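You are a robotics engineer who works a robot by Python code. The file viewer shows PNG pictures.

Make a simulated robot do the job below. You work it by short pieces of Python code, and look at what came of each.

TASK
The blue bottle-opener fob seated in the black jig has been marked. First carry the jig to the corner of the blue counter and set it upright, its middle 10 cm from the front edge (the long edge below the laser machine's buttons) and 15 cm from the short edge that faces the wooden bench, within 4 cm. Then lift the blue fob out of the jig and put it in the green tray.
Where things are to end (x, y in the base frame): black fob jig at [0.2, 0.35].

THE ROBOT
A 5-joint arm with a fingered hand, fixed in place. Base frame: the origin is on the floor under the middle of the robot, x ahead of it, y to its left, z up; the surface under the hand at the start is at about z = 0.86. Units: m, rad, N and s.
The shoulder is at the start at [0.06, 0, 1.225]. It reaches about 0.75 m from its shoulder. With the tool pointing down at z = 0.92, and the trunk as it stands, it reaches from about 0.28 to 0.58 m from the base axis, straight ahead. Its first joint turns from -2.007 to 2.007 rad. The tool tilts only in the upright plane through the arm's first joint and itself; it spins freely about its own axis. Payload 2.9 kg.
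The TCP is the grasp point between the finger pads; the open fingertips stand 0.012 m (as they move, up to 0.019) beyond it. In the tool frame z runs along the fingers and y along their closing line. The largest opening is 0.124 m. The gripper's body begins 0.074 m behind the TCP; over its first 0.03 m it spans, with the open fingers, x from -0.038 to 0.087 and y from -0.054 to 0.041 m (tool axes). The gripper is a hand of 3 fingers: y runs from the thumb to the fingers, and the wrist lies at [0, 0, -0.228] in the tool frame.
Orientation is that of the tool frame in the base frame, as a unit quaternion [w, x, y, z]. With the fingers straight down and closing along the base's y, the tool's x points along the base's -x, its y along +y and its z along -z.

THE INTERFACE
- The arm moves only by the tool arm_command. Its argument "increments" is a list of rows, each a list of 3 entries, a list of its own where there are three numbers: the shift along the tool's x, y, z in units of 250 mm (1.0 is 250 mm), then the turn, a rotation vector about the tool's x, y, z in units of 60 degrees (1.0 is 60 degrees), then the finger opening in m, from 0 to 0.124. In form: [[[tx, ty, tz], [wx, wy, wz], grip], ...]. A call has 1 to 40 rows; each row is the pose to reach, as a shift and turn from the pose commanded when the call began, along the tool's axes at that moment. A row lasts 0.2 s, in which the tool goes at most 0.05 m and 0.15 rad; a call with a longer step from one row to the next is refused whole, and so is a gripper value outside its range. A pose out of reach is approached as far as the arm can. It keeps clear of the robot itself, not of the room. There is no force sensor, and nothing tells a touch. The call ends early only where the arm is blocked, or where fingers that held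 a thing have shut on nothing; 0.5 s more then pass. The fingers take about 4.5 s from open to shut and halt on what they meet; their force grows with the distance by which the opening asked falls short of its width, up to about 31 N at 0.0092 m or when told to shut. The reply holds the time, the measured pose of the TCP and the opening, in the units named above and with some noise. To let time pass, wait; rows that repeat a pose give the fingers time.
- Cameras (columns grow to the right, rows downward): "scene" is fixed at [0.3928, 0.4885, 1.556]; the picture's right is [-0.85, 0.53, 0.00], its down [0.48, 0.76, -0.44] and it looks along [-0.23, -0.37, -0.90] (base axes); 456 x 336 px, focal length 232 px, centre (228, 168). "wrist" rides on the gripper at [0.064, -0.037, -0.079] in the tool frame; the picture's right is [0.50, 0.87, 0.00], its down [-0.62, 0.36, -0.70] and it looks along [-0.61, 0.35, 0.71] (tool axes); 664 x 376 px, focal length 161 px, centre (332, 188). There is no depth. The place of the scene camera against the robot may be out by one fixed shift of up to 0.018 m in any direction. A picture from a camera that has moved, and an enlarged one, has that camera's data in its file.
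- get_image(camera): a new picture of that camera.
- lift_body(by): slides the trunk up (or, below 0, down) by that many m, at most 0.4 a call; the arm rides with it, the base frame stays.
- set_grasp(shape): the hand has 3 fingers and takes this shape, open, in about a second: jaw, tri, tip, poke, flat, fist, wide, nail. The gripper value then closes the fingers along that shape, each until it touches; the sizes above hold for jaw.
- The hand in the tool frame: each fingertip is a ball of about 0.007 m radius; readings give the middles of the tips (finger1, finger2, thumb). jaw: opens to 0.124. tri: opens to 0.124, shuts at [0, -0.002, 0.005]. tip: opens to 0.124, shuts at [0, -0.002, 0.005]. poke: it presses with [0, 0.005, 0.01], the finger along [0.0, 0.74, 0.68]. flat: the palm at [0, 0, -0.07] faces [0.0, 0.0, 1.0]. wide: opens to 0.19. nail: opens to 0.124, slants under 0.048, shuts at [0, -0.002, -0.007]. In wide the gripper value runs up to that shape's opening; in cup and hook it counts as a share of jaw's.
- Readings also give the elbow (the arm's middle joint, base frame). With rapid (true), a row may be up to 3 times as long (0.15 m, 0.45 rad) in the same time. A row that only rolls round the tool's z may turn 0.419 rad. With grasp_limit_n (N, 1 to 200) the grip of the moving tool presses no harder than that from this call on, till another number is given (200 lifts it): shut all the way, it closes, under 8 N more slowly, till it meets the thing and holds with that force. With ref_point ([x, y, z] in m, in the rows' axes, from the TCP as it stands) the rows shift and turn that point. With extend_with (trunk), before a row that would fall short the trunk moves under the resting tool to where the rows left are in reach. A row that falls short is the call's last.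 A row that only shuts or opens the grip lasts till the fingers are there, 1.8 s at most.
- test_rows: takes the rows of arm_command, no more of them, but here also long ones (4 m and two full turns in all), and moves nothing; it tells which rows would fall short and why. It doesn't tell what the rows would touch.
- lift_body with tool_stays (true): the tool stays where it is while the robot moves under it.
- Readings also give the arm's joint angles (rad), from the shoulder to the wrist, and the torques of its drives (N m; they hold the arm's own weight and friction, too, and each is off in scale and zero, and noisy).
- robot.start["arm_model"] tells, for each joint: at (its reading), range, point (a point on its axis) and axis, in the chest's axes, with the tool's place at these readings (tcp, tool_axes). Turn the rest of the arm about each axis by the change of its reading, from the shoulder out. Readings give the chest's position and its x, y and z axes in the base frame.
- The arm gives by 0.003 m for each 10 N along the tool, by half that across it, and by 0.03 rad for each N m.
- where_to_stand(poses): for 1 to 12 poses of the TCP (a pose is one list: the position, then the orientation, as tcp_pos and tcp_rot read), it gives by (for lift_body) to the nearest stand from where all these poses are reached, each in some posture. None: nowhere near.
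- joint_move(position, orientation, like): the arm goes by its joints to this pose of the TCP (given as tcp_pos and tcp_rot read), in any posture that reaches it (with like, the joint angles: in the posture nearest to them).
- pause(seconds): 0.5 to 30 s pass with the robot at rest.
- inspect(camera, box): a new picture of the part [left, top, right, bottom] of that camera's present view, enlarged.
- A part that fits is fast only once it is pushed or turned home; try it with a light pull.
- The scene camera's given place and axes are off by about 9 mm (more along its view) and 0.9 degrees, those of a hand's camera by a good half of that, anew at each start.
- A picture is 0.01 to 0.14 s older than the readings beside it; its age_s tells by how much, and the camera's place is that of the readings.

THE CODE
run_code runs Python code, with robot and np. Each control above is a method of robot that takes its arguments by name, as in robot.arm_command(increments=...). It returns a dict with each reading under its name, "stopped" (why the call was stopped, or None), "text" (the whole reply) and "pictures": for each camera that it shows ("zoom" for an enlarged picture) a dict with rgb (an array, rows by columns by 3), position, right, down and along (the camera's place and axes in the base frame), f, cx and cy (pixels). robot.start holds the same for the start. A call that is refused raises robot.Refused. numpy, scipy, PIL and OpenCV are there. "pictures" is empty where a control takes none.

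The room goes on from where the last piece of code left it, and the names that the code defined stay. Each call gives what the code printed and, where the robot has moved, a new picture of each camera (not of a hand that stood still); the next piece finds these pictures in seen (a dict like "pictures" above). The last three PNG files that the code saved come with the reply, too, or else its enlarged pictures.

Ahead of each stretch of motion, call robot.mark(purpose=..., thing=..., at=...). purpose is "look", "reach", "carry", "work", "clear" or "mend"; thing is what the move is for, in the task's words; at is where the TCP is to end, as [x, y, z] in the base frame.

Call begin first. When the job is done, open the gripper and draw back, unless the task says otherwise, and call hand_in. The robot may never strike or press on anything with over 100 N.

Request:
begin()

```text
The code runs in /workdir/runs/start0.
clock: 0.0
tcp_pos: [0.3173, 0.1186, 1.095]
tcp_rot: [0.0, 0.0, 1.0, -0.001]
opening: 0.1237
shape: jaw
fingertips: [[0.0591, 0.0337, 0.0055], [-0.059, 0.0333, 0.0056], [-0.0001, -0.0695, 0.0055]]
joint angles: [-0.424, 0.337, 0.0, 2.21, 0.0, 0.595, -1.148]
joint torques: [0.13, -6.1, -0.16, -1.75, 0.01, 0.03, -0.01]
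elbow: [0.1773, 0.0549, 1.4905]
trunk travel left (down, up): [-0.766, 0.224]
chest position: [0.0008, 0.0021, 1.2252]
chest axes: [[1.0, 0.0004, -0.0002], [-0.0004, 1.0, -0.0016], [0.0002, 0.0016, 1.0]]
at 0 s; pictures: scene, wrist
```

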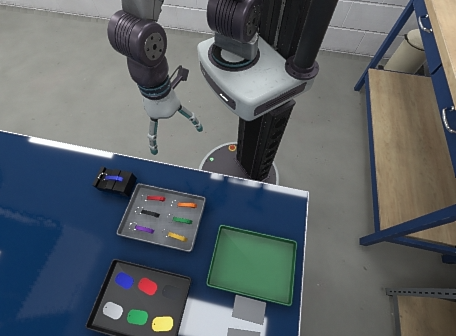

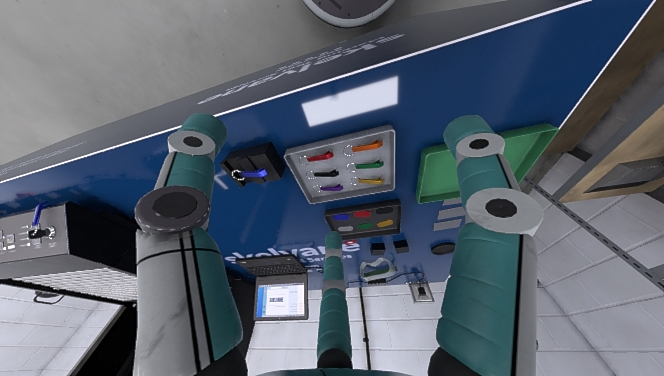

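```python
s=robot.start
for k,v in s.items():
    if k not in('pictures',): print(k, v)
for c,p in s['pictures'].items():
    print(c,{k:v for k,v in p.items() if k!='rgb'})
from PIL import Image
r=robot.inspect(camera='scene',box=[80,150,160,210])
print(r['text'])
r2=robot.inspect(camera='wrist',box=[205,125,305,200])
print(r2['text'])
```

```text
stopped None
text clock: 0.0
tcp_pos: [0.3173, 0.1186, 1.095]
tcp_rot: [0.0, 0.0, 1.0, -0.001]
opening: 0.1237
shape: jaw
fingertips: [[0.0591, 0.0337, 0.0055], [-0.059, 0.0333, 0.0056], [-0.0001, -0.0695, 0.0055]]
joint angles: [-0.424, 0.337, 0.0, 2.21, 0.0, 0.595, -1.148]
joint torques: [0.13, -6.1, -0.16, -1.75, 0.01, 0.03, -0.01]
elbow: [0.1773, 0.0549, 1.4905]
trunk travel left (down, up): [-0.766, 0.224]
chest position: [0.0008, 0.0021, 1.2252]
chest axes: [[1.0, 0.0004, -0.0002], [-0.0004, 1.0, -0.0016], [0.0002, 0.0016, 1.0]]
clock 0.0
tcp_pos [0.3173, 0.1186, 1.095]
tcp_rot [0.0, 0.0, 1.0, -0.001]
opening 0.1237
shape jaw
fingertips [[0.0591, 0.0337, 0.0055], [-0.059, 0.0333, 0.0056], [-0.0001, -0.0695, 0.0055]]
joint angles [-0.424, 0.337, 0.0, 2.21, 0.0, 0.595, -1.148]
joint torques [0.13, -6.1, -0.16, -1.75, 0.01, 0.03, -0.01]
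elbow [0.1773, 0.0549, 1.4905]
trunk travel left (down, up) [-0.766, 0.224]
chest position [0.0008, 0.0021, 1.2252]
chest axes [[1.0, 0.0004, -0.0002], [-0.0004, 1.0, -0.0016], [0.0002, 0.0016, 1.0]]
arm_model {'at': [-0.42324, 0.33632, 0.0, 2.20924, 0.0, 0.59568, -1.14808], 'range': [[-1.95477, 1.95477], [-0.31416, 2.70526], [0.0, 0.0], [0.03491, 2.56563], [0.0, 0.0], [-2.00713, 2.00713], [-3.00197, 3.00197]], 'point': [[0.0598, -0.0018, -0.0999], [0.0598, -0.002, 0.0001], [0.0863, 0.0098, 0.0833], [0.1765, 0.0502, 0.2667], [0.2385, 0.0782, 0.2253], [0.3172, 0.1138, 0.0981], [0.3172, 0.114, 0.0281]], 'axis': [[0.0002, 0.0016, -1.0], [-0.4107, 0.9118, 0.0014], [0.0, 0.0, 0.0], [-0.4107, 0.9118, 0.0014], [0.0, 0.0, 0.0], [-0.4107, 0.9118, 0.0014], [0.0005, 0.0017, -1.0]], 'slides': [False, False, False, False, False, False, False], 'tcp': [0.3173, 0.1142, -0.1301], 'tool_axes': [[-1.0, -0.0005, -0.0005], [-0.0005, 1.0, 0.0017], [0.0005, 0.0017, -1.0]]}
scene {'position': array([0.3928, 0.4885, 1.556 ]), 'right': array([-0.8463,  0.5327,  0.    ]), 'down': array([ 0.4784,  0.7599, -0.4402]), 'along': array([-0.2345, -0.3725, -0.8979]), 'f': 232.5, 'cx': 228.0, 'cy': 168.0, 'age_s': 0.023}
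wrist {'position': array([0.2526, 0.081 , 1.1738]), 'right': array([-0.5004,  0.8658, -0.0017]), 'down': array([0.6177, 0.3584, 0.7   ]), 'along': array([ 0.6066,  0.3493, -0.7142]), 'f': 161.2, 'cx': 332.0, 'cy': 188.0, 'age_s': 0.029}
5.60 times; it has an f, cx and cy of its own
5.01 times; it has an f, cx and cy of its own
at 0 s; pictures: 002_zoom.png, 003_zoom.png
```

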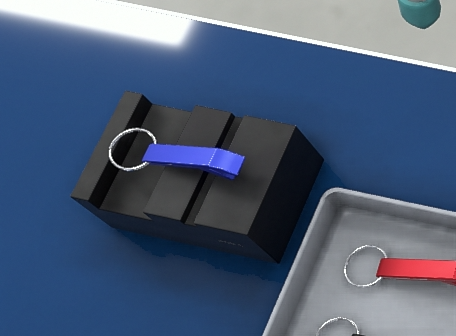

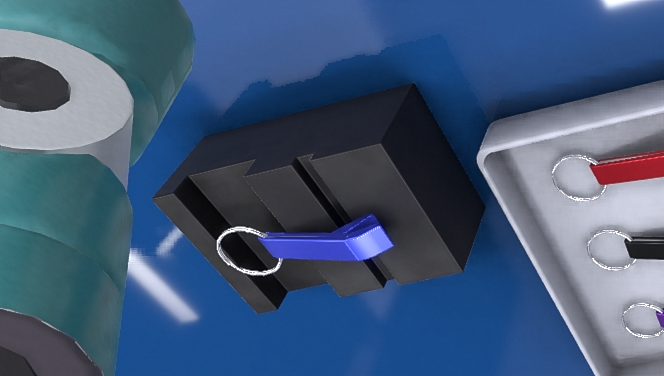

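```python
import cv2
from scipy.spatial.transform import Rotation as Rot
def ray(p,u,v):
    d=p['along']+p['right']*(u-p['cx'])/p['f']+p['down']*(v-p['cy'])/p['f']
    return np.array(p['position'],float),d/np.linalg.norm(d)
def onz(p,u,v,z):
    o,d=ray(p,u,v); return o+d*(z-o[2])/d[2]
def proj(p,X):
    d=np.array(X)-p['position']; zz=d@p['along']
    return np.array([p['cx']+p['f']*(d@p['right'])/zz,p['cy']+p['f']*(d@p['down'])/zz])
def tri(*obs):
    A=np.zeros((3,3));b=np.zeros(3);rs=[]
    for p,u,v in obs:
        o,d=ray(p,u,v);M=np.eye(3)-np.outer(d,d);A+=M;b+=M@o;rs.append((o,M))
    X=np.linalg.solve(A,b)
    return X,[float(np.linalg.norm(M@(X-o))) for o,M in rs]
def save(p,name,k=1):
    a=p['rgb'] if isinstance(p,dict) else p
    im=Image.fromarray(np.asarray(a).astype('uint8'))
    if k!=1: im=im.resize((int(im.width*k),int(im.height*k)),Image.BICUBIC)
    im.save(name)
np.set_printoptions(precision=4,suppress=True)
S0=s['pictures']['scene'];W0=s['pictures']['wrist']
ZS=r['pictures']['zoom'];ZW=r2['pictures']['zoom']
print({k:v for k,v in ZS.items() if k!='rgb'})
save(S0,'a.png',3);save(W0,'b.png',2.2)
for n,(u,v) in dict(corner=(308,190),edge0=(0,131),short=(299,335),t1=(220,225),t2=(297,240),t3=(292,305),t4=(206,285)).items():
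    print(n,onz(S0,u,v,0.86))
print(proj(S0,[0.2,0.35,0.86]))
```

```text
{'position': array([0.3928, 0.4885, 1.556 ]), 'right': array([-0.8463,  0.5327,  0.    ]), 'down': array([ 0.4784,  0.7599, -0.4402]), 'along': array([-0.2345, -0.3725, -0.8979]), 'f': 1301.8, 'cx': 832.8, 'cy': 100.8, 'age_s': 0.023}
corner [0.0369 0.4016 0.86  ]
edge0 [ 0.8294 -0.3655  0.86  ]
short [0.3072 0.6811 0.86  ]
t1 [0.3318 0.347  0.86  ]
t2 [0.1657 0.5026 0.86  ]
t3 [0.2812 0.622  0.86  ]
t4 [0.4465 0.4633 0.86  ]
[256.7951 203.08  ]
at 0 s; pictures: a.png, b.png
```

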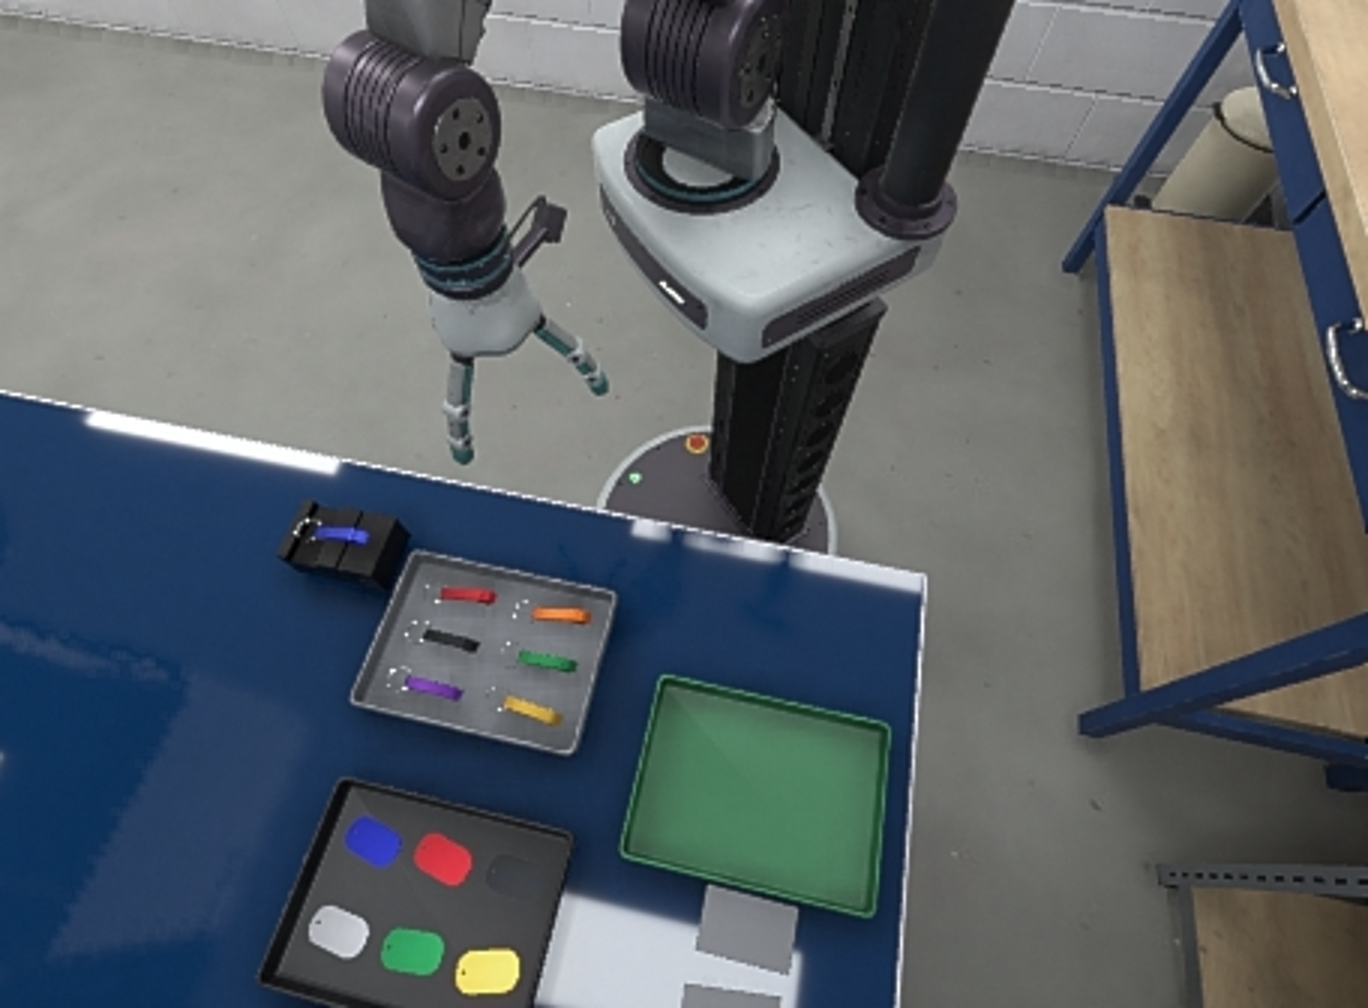

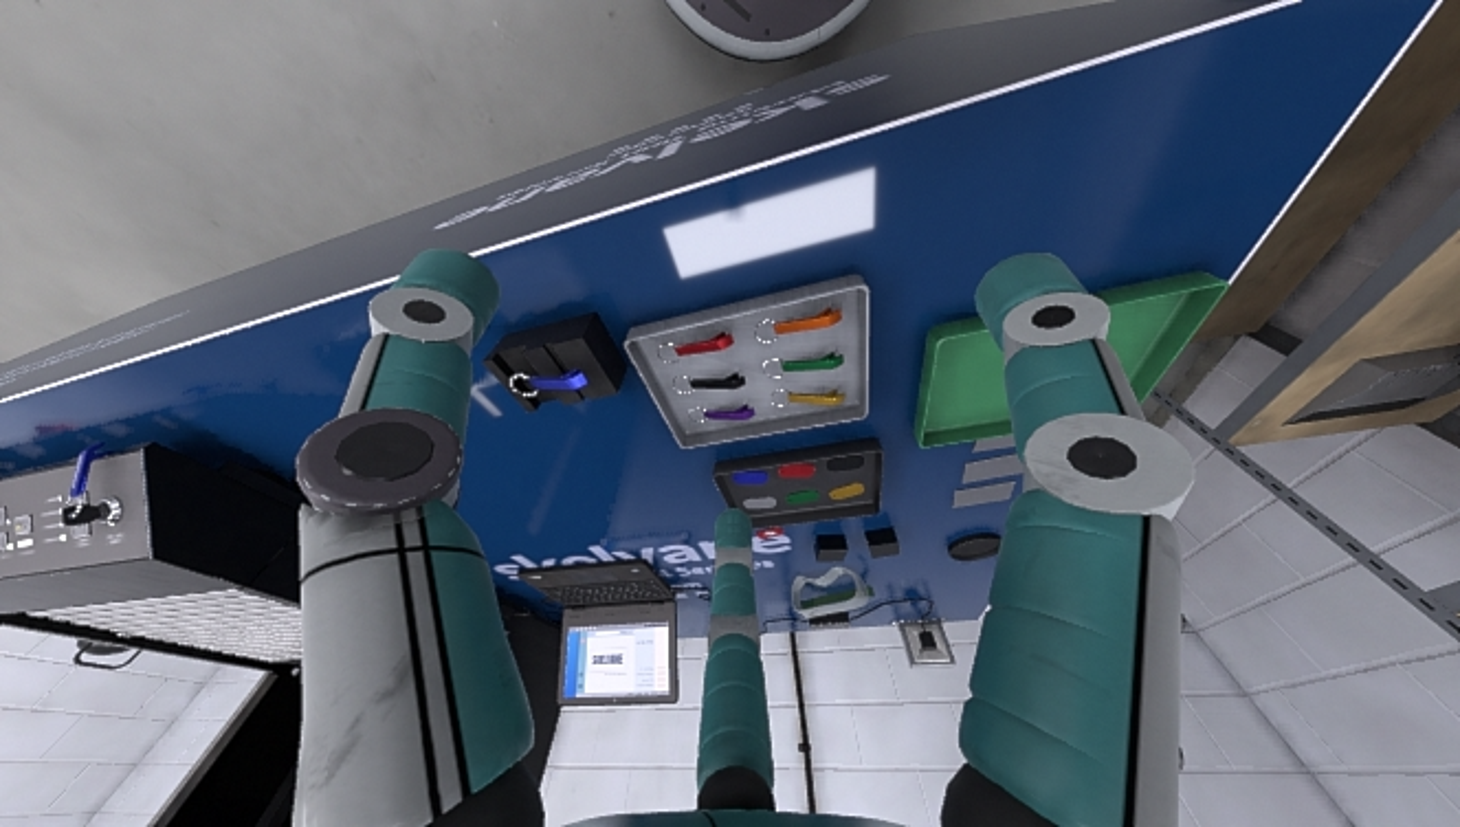

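```python
pairs=dict(FL=((125,93),(153,199)),FR=((297,124),(381,143)),BR=((249,234),(464,272)),BL=((71,198),(258,313)),bFR=((324,159),(414,83)),bBR=((279,263),(486,207)),
 ring=((133,149),(249,251)),tailF=((149,144),(261,233)),tailB=((143,161),(272,258)),headF=((245,156),(378,226)),headB=((239,174),(394,246)),
 redring=((366,266),(577,177)),redtail=((379,268),(595,174)))
for n,(a,b) in pairs.items():
    print(n,*tri((ZS,*a),(ZW,*b)))
def T(rd):
    q=rd['tcp_rot'];return np.array(rd['tcp_pos']),Rot.from_quat([q[1],q[2],q[3],q[0]]).as_matrix()
p0,R0=T(s)
for t in s['fingertips']:
    print(p0+R0@t, proj(S0,p0+R0@t))
z1=robot.inspect(camera='scene',box=[135,95,215,160])['pictures']['zoom']
for t in s['fingertips']: print(proj(z1,p0+R0@t))
z2=robot.inspect(camera='scene',box=[94,164,134,194])['pictures']['zoom']
z3=robot.inspect(camera='wrist',box=[228,158,278,188])['pictures']['zoom']
```

```text
FL [ 0.5653 -0.0263  0.8745] [0.006195330913898421, 0.006195330913898428]
FR [0.4861 0.0522 0.8761] [0.0023112140336909196, 0.0023112140336908455]
BR [0.533  0.105  0.8825] [0.0025406546870405406, 0.0025406546870405276]
BL [0.6113 0.0263 0.88  ] [0.00575635955671097, 0.005756359556710851]
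bFR [0.4874 0.0513 0.8239] [0.0011038740242672823, 0.0011038740242672338]
bBR [0.5343 0.1039 0.8313] [0.0010463167913500008, 0.0010463167913500114]
ring [0.5719 0.0157 0.8791] [0.005178719879768724, 0.005178719879768633]
tailF [0.5633 0.0166 0.8751] [0.0035968261140476186, 0.0035968261140477517]
tailB [0.5696 0.0262 0.88  ] [0.005551808422383116, 0.005551808422383086]
headF [0.5166 0.0638 0.8912] [0.00333960102724448, 0.0033396010272445462]
headB [0.5233 0.073  0.8922] [0.003482337020127354, 0.0034823370201273428]
redring [0.4905 0.1362 0.8364] [0.00015094580884010466, 0.00015094580884023701]
redtail [0.4839 0.1426 0.8379] [0.0008244661714238471, 0.0008244661714238492]
[0.2582 0.1523 1.0894] [201.6751 121.7626]
[0.3763 0.1519 1.0893] [157.8828 143.2954]
[0.3174 0.0491 1.0896] [162.0348 104.195 ]
[365.9483 138.437 ]
[139.6225 249.7224]
[161.0807  47.6447]
at 0 s; pictures: 004_zoom.png, 005_zoom.png, 006_zoom.png
```

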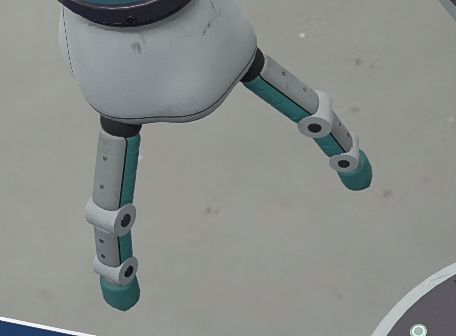

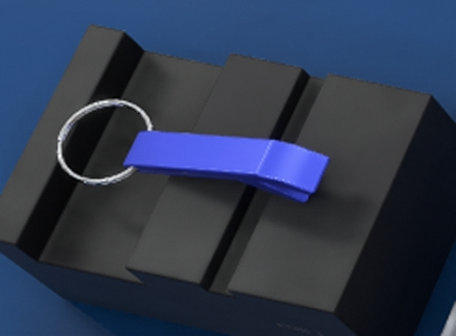

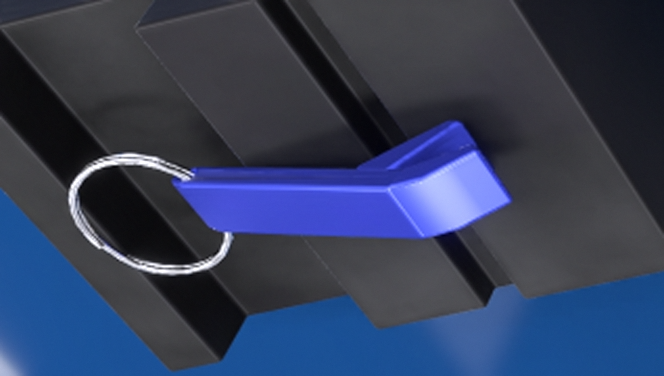

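```python
def zoom(cam,box): return robot.inspect(camera=cam,box=box)['pictures']['zoom']
zs_a=zoom('scene',[105,175,220,260])
zs_b=zoom('scene',[195,180,330,310])
zs_c=zoom('scene',[85,250,200,335])
for n,z in dict(a=zs_a,b=zs_b,c=zs_c).items(): save(z,f's{n}.png',2)
```

```text
at 0 s; pictures: sa.png, sb.png, sc.png
```

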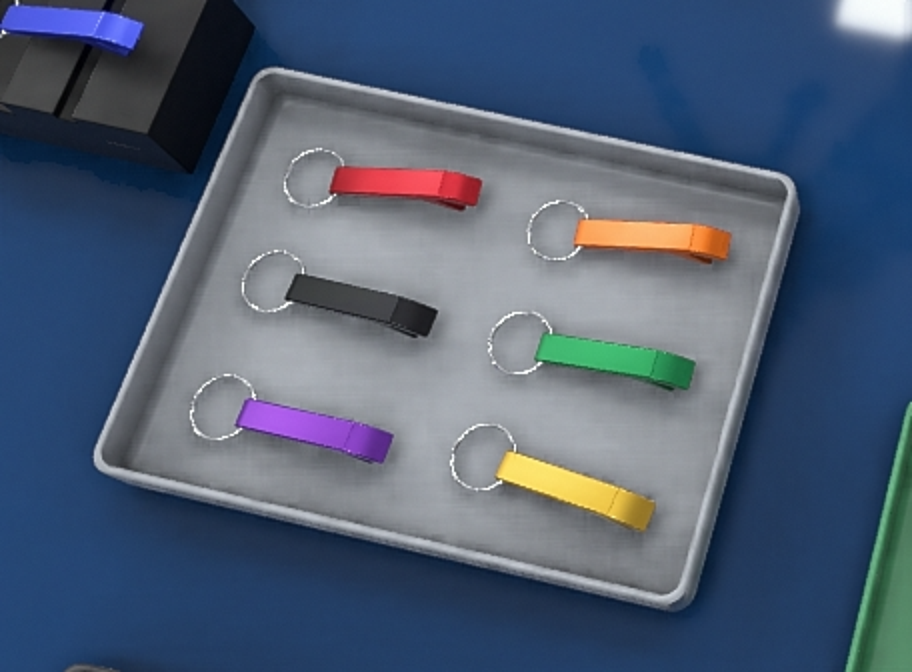

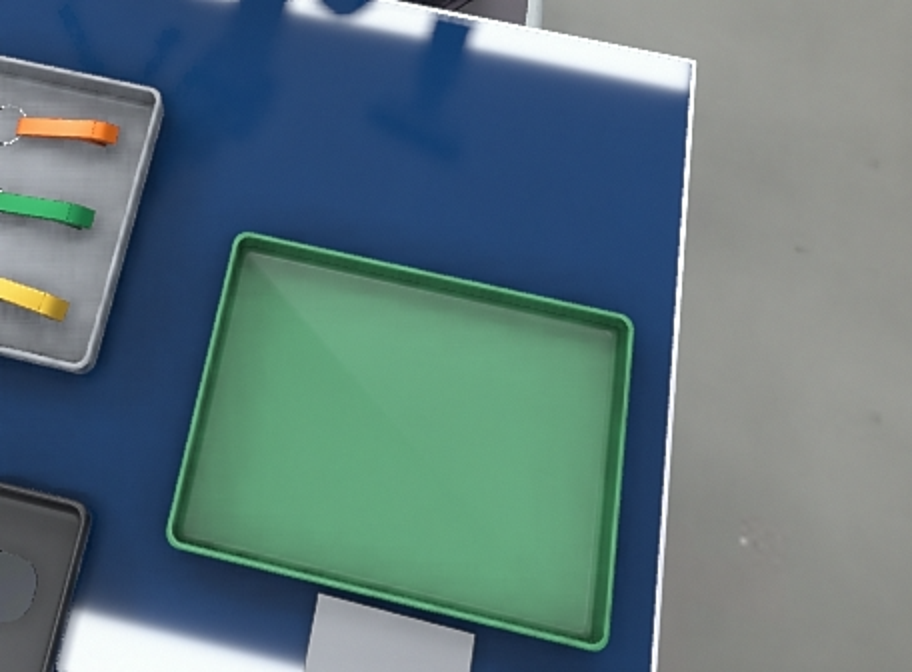

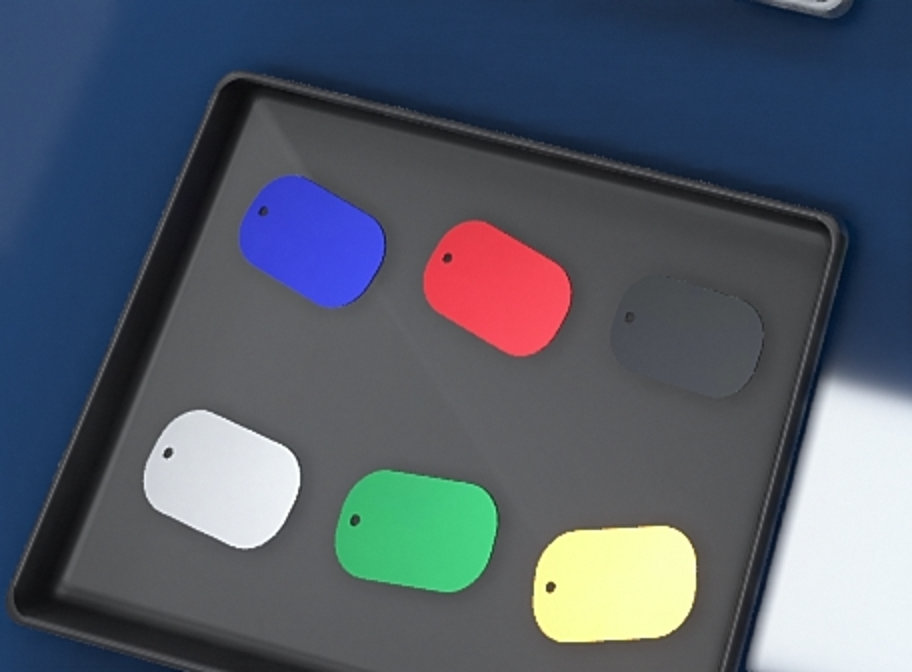

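```python
zw_a=zoom('wrist',[270,118,430,208])
zw_b=zoom('wrist',[405,115,570,208])
zw_c=zoom('wrist',[315,192,410,246])
for n,z in dict(a=zw_a,b=zw_b,c=zw_c).items(): save(z,f'w{n}.png',2)
```

```text
at 0 s; pictures: wa.png, wb.png, wc.png
```

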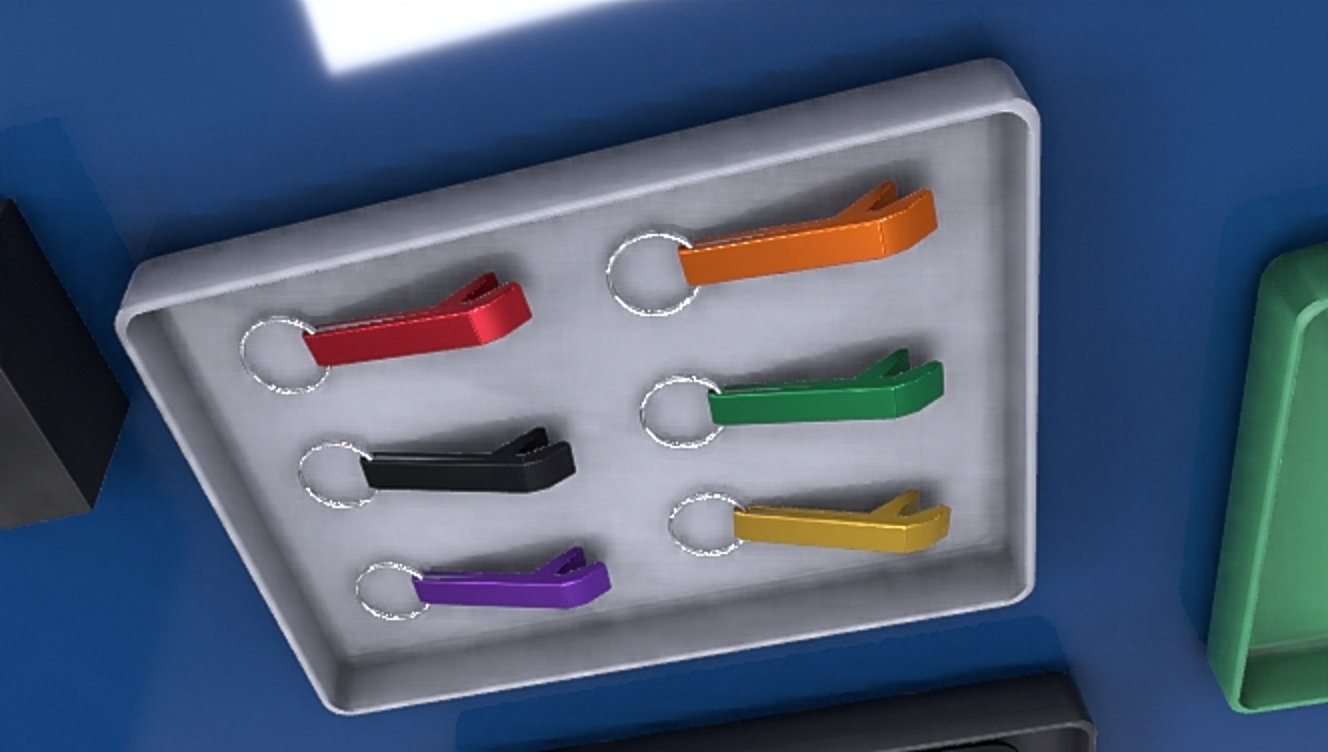

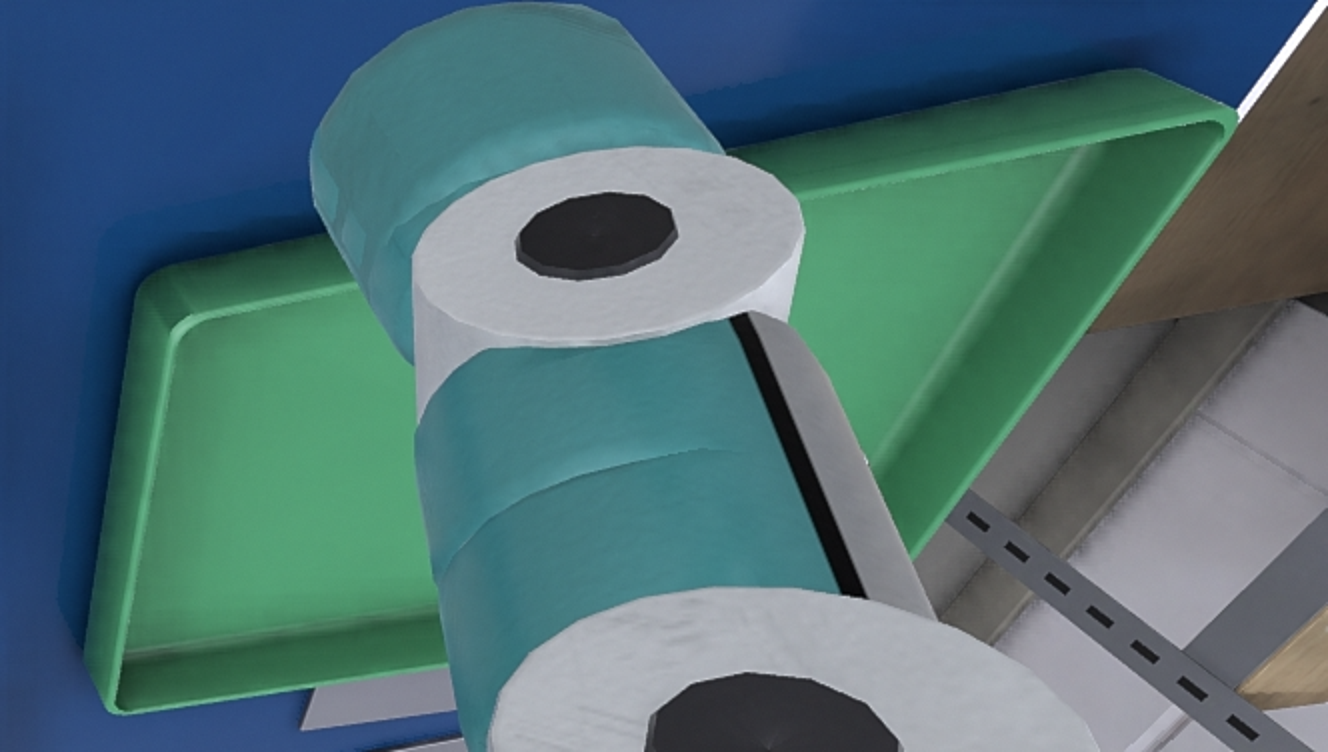

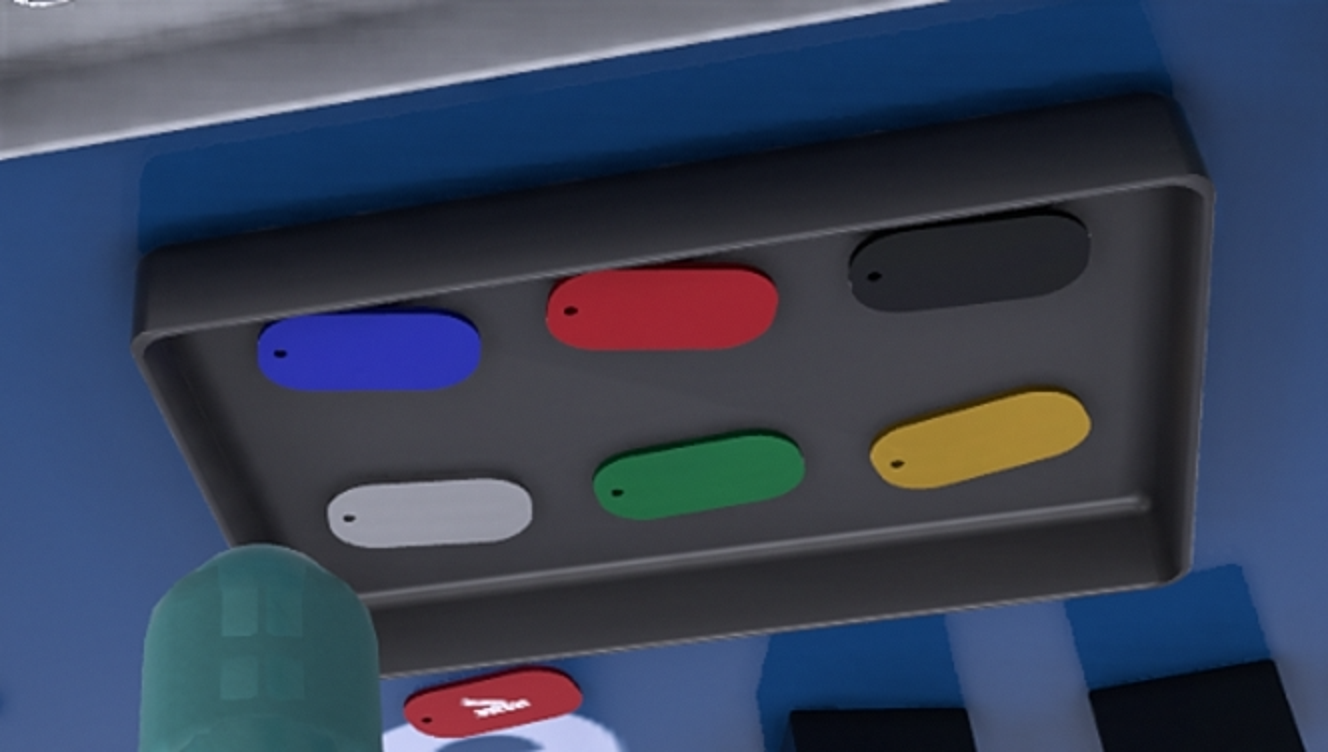

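```python
zw_t=zoom('wrist',[70,100,320,242])
zw_f1=zoom('wrist',[350,100,600,242])
zw_f2=zoom('wrist',[260,222,410,307])
for n,z in dict(a=zw_t,b=zw_f1,c=zw_f2).items():
    a=np.ascontiguousarray(cv2.resize(z['rgb'],None,fx=2,fy=2,interpolation=cv2.INTER_CUBIC))
    for t in s['fingertips']:
        u=proj(z,p0+R0@t)*2
        cv2.circle(a,(int(u[0]),int(u[1])),3,(255,0,0),-1)
    save(a,f'w{n}.png')
```

```text
at 0 s; pictures: wa.png, wb.png, wc.png
```

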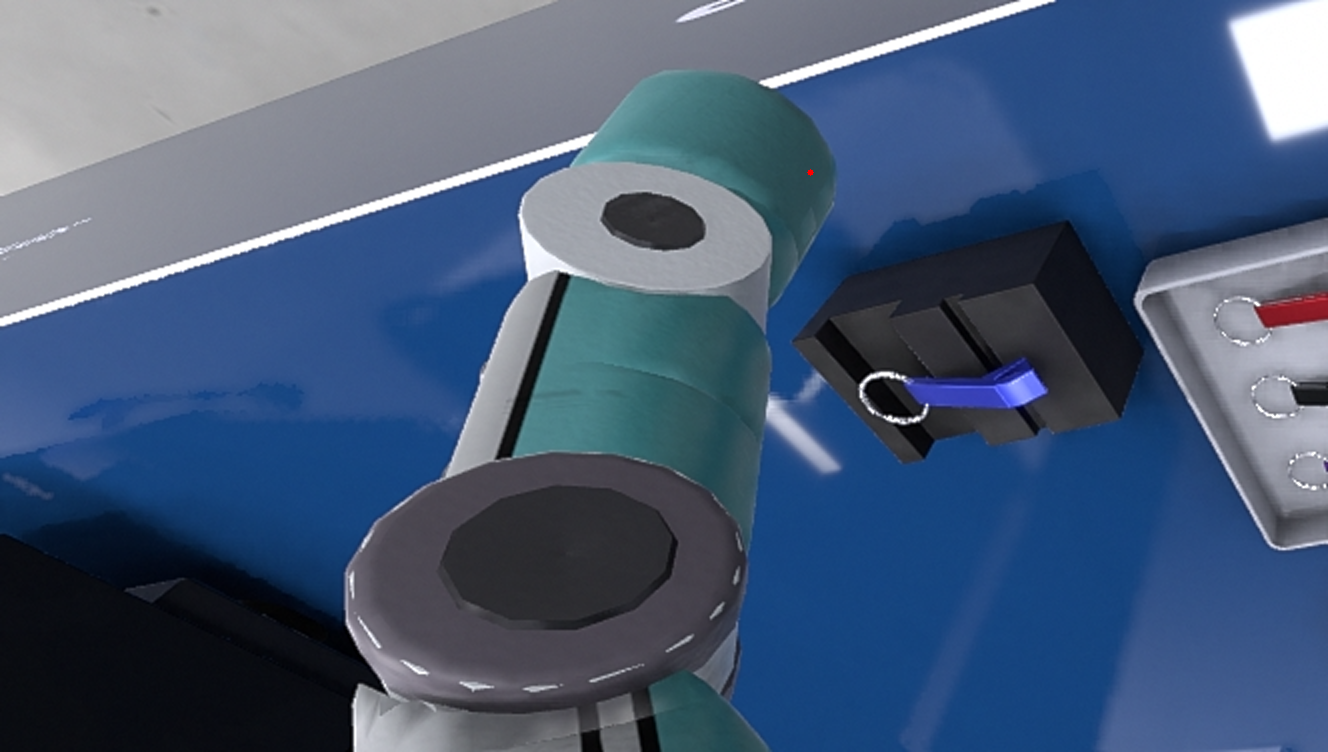

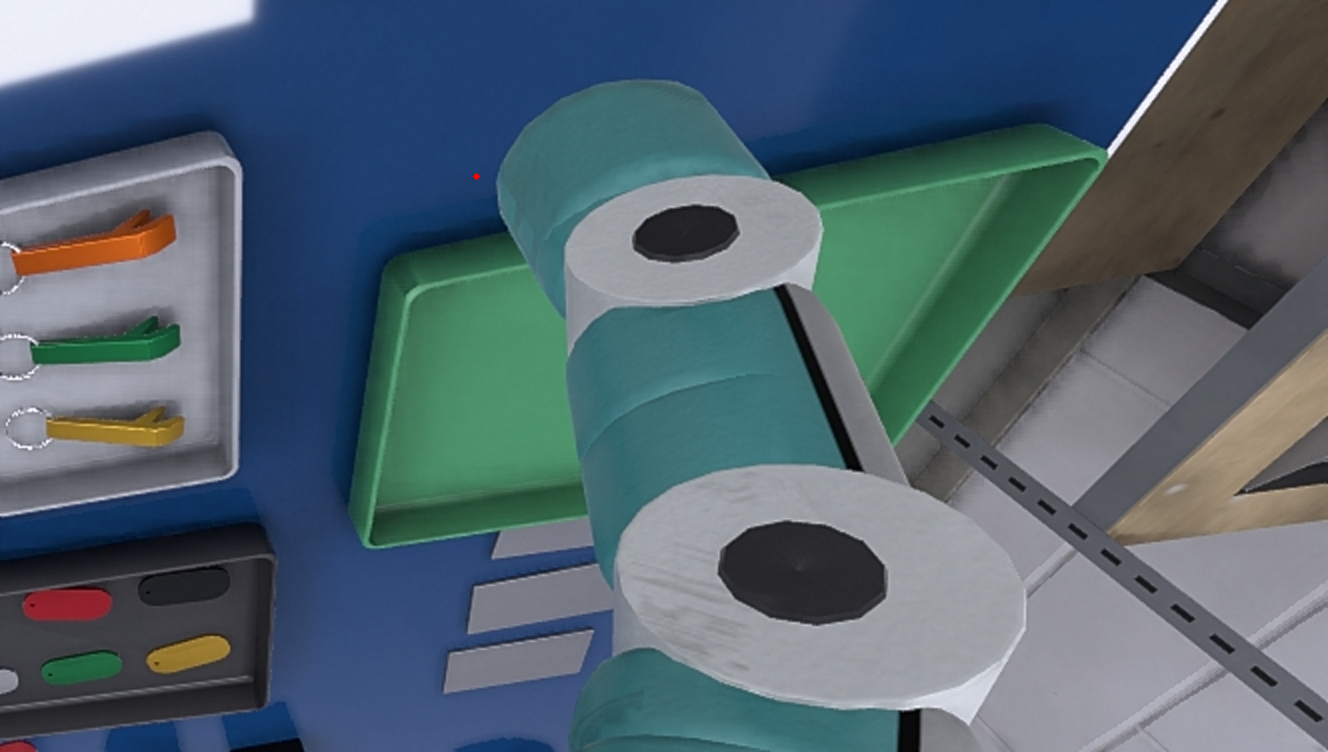

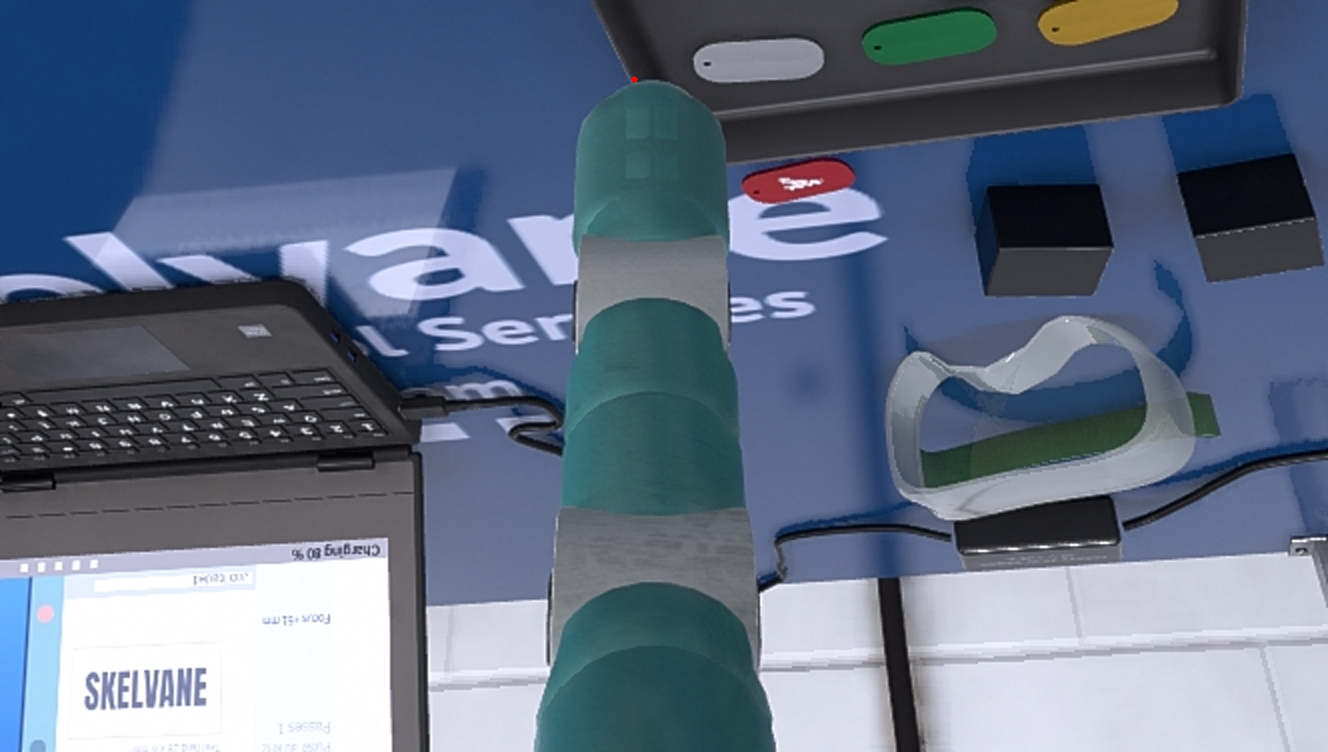

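```python
save(z1,'a.png',3);save(ZS,'b.png',3);save(ZW,'c.png',2)
```

```text
at 0 s; pictures: a.png, b.png, c.png
```

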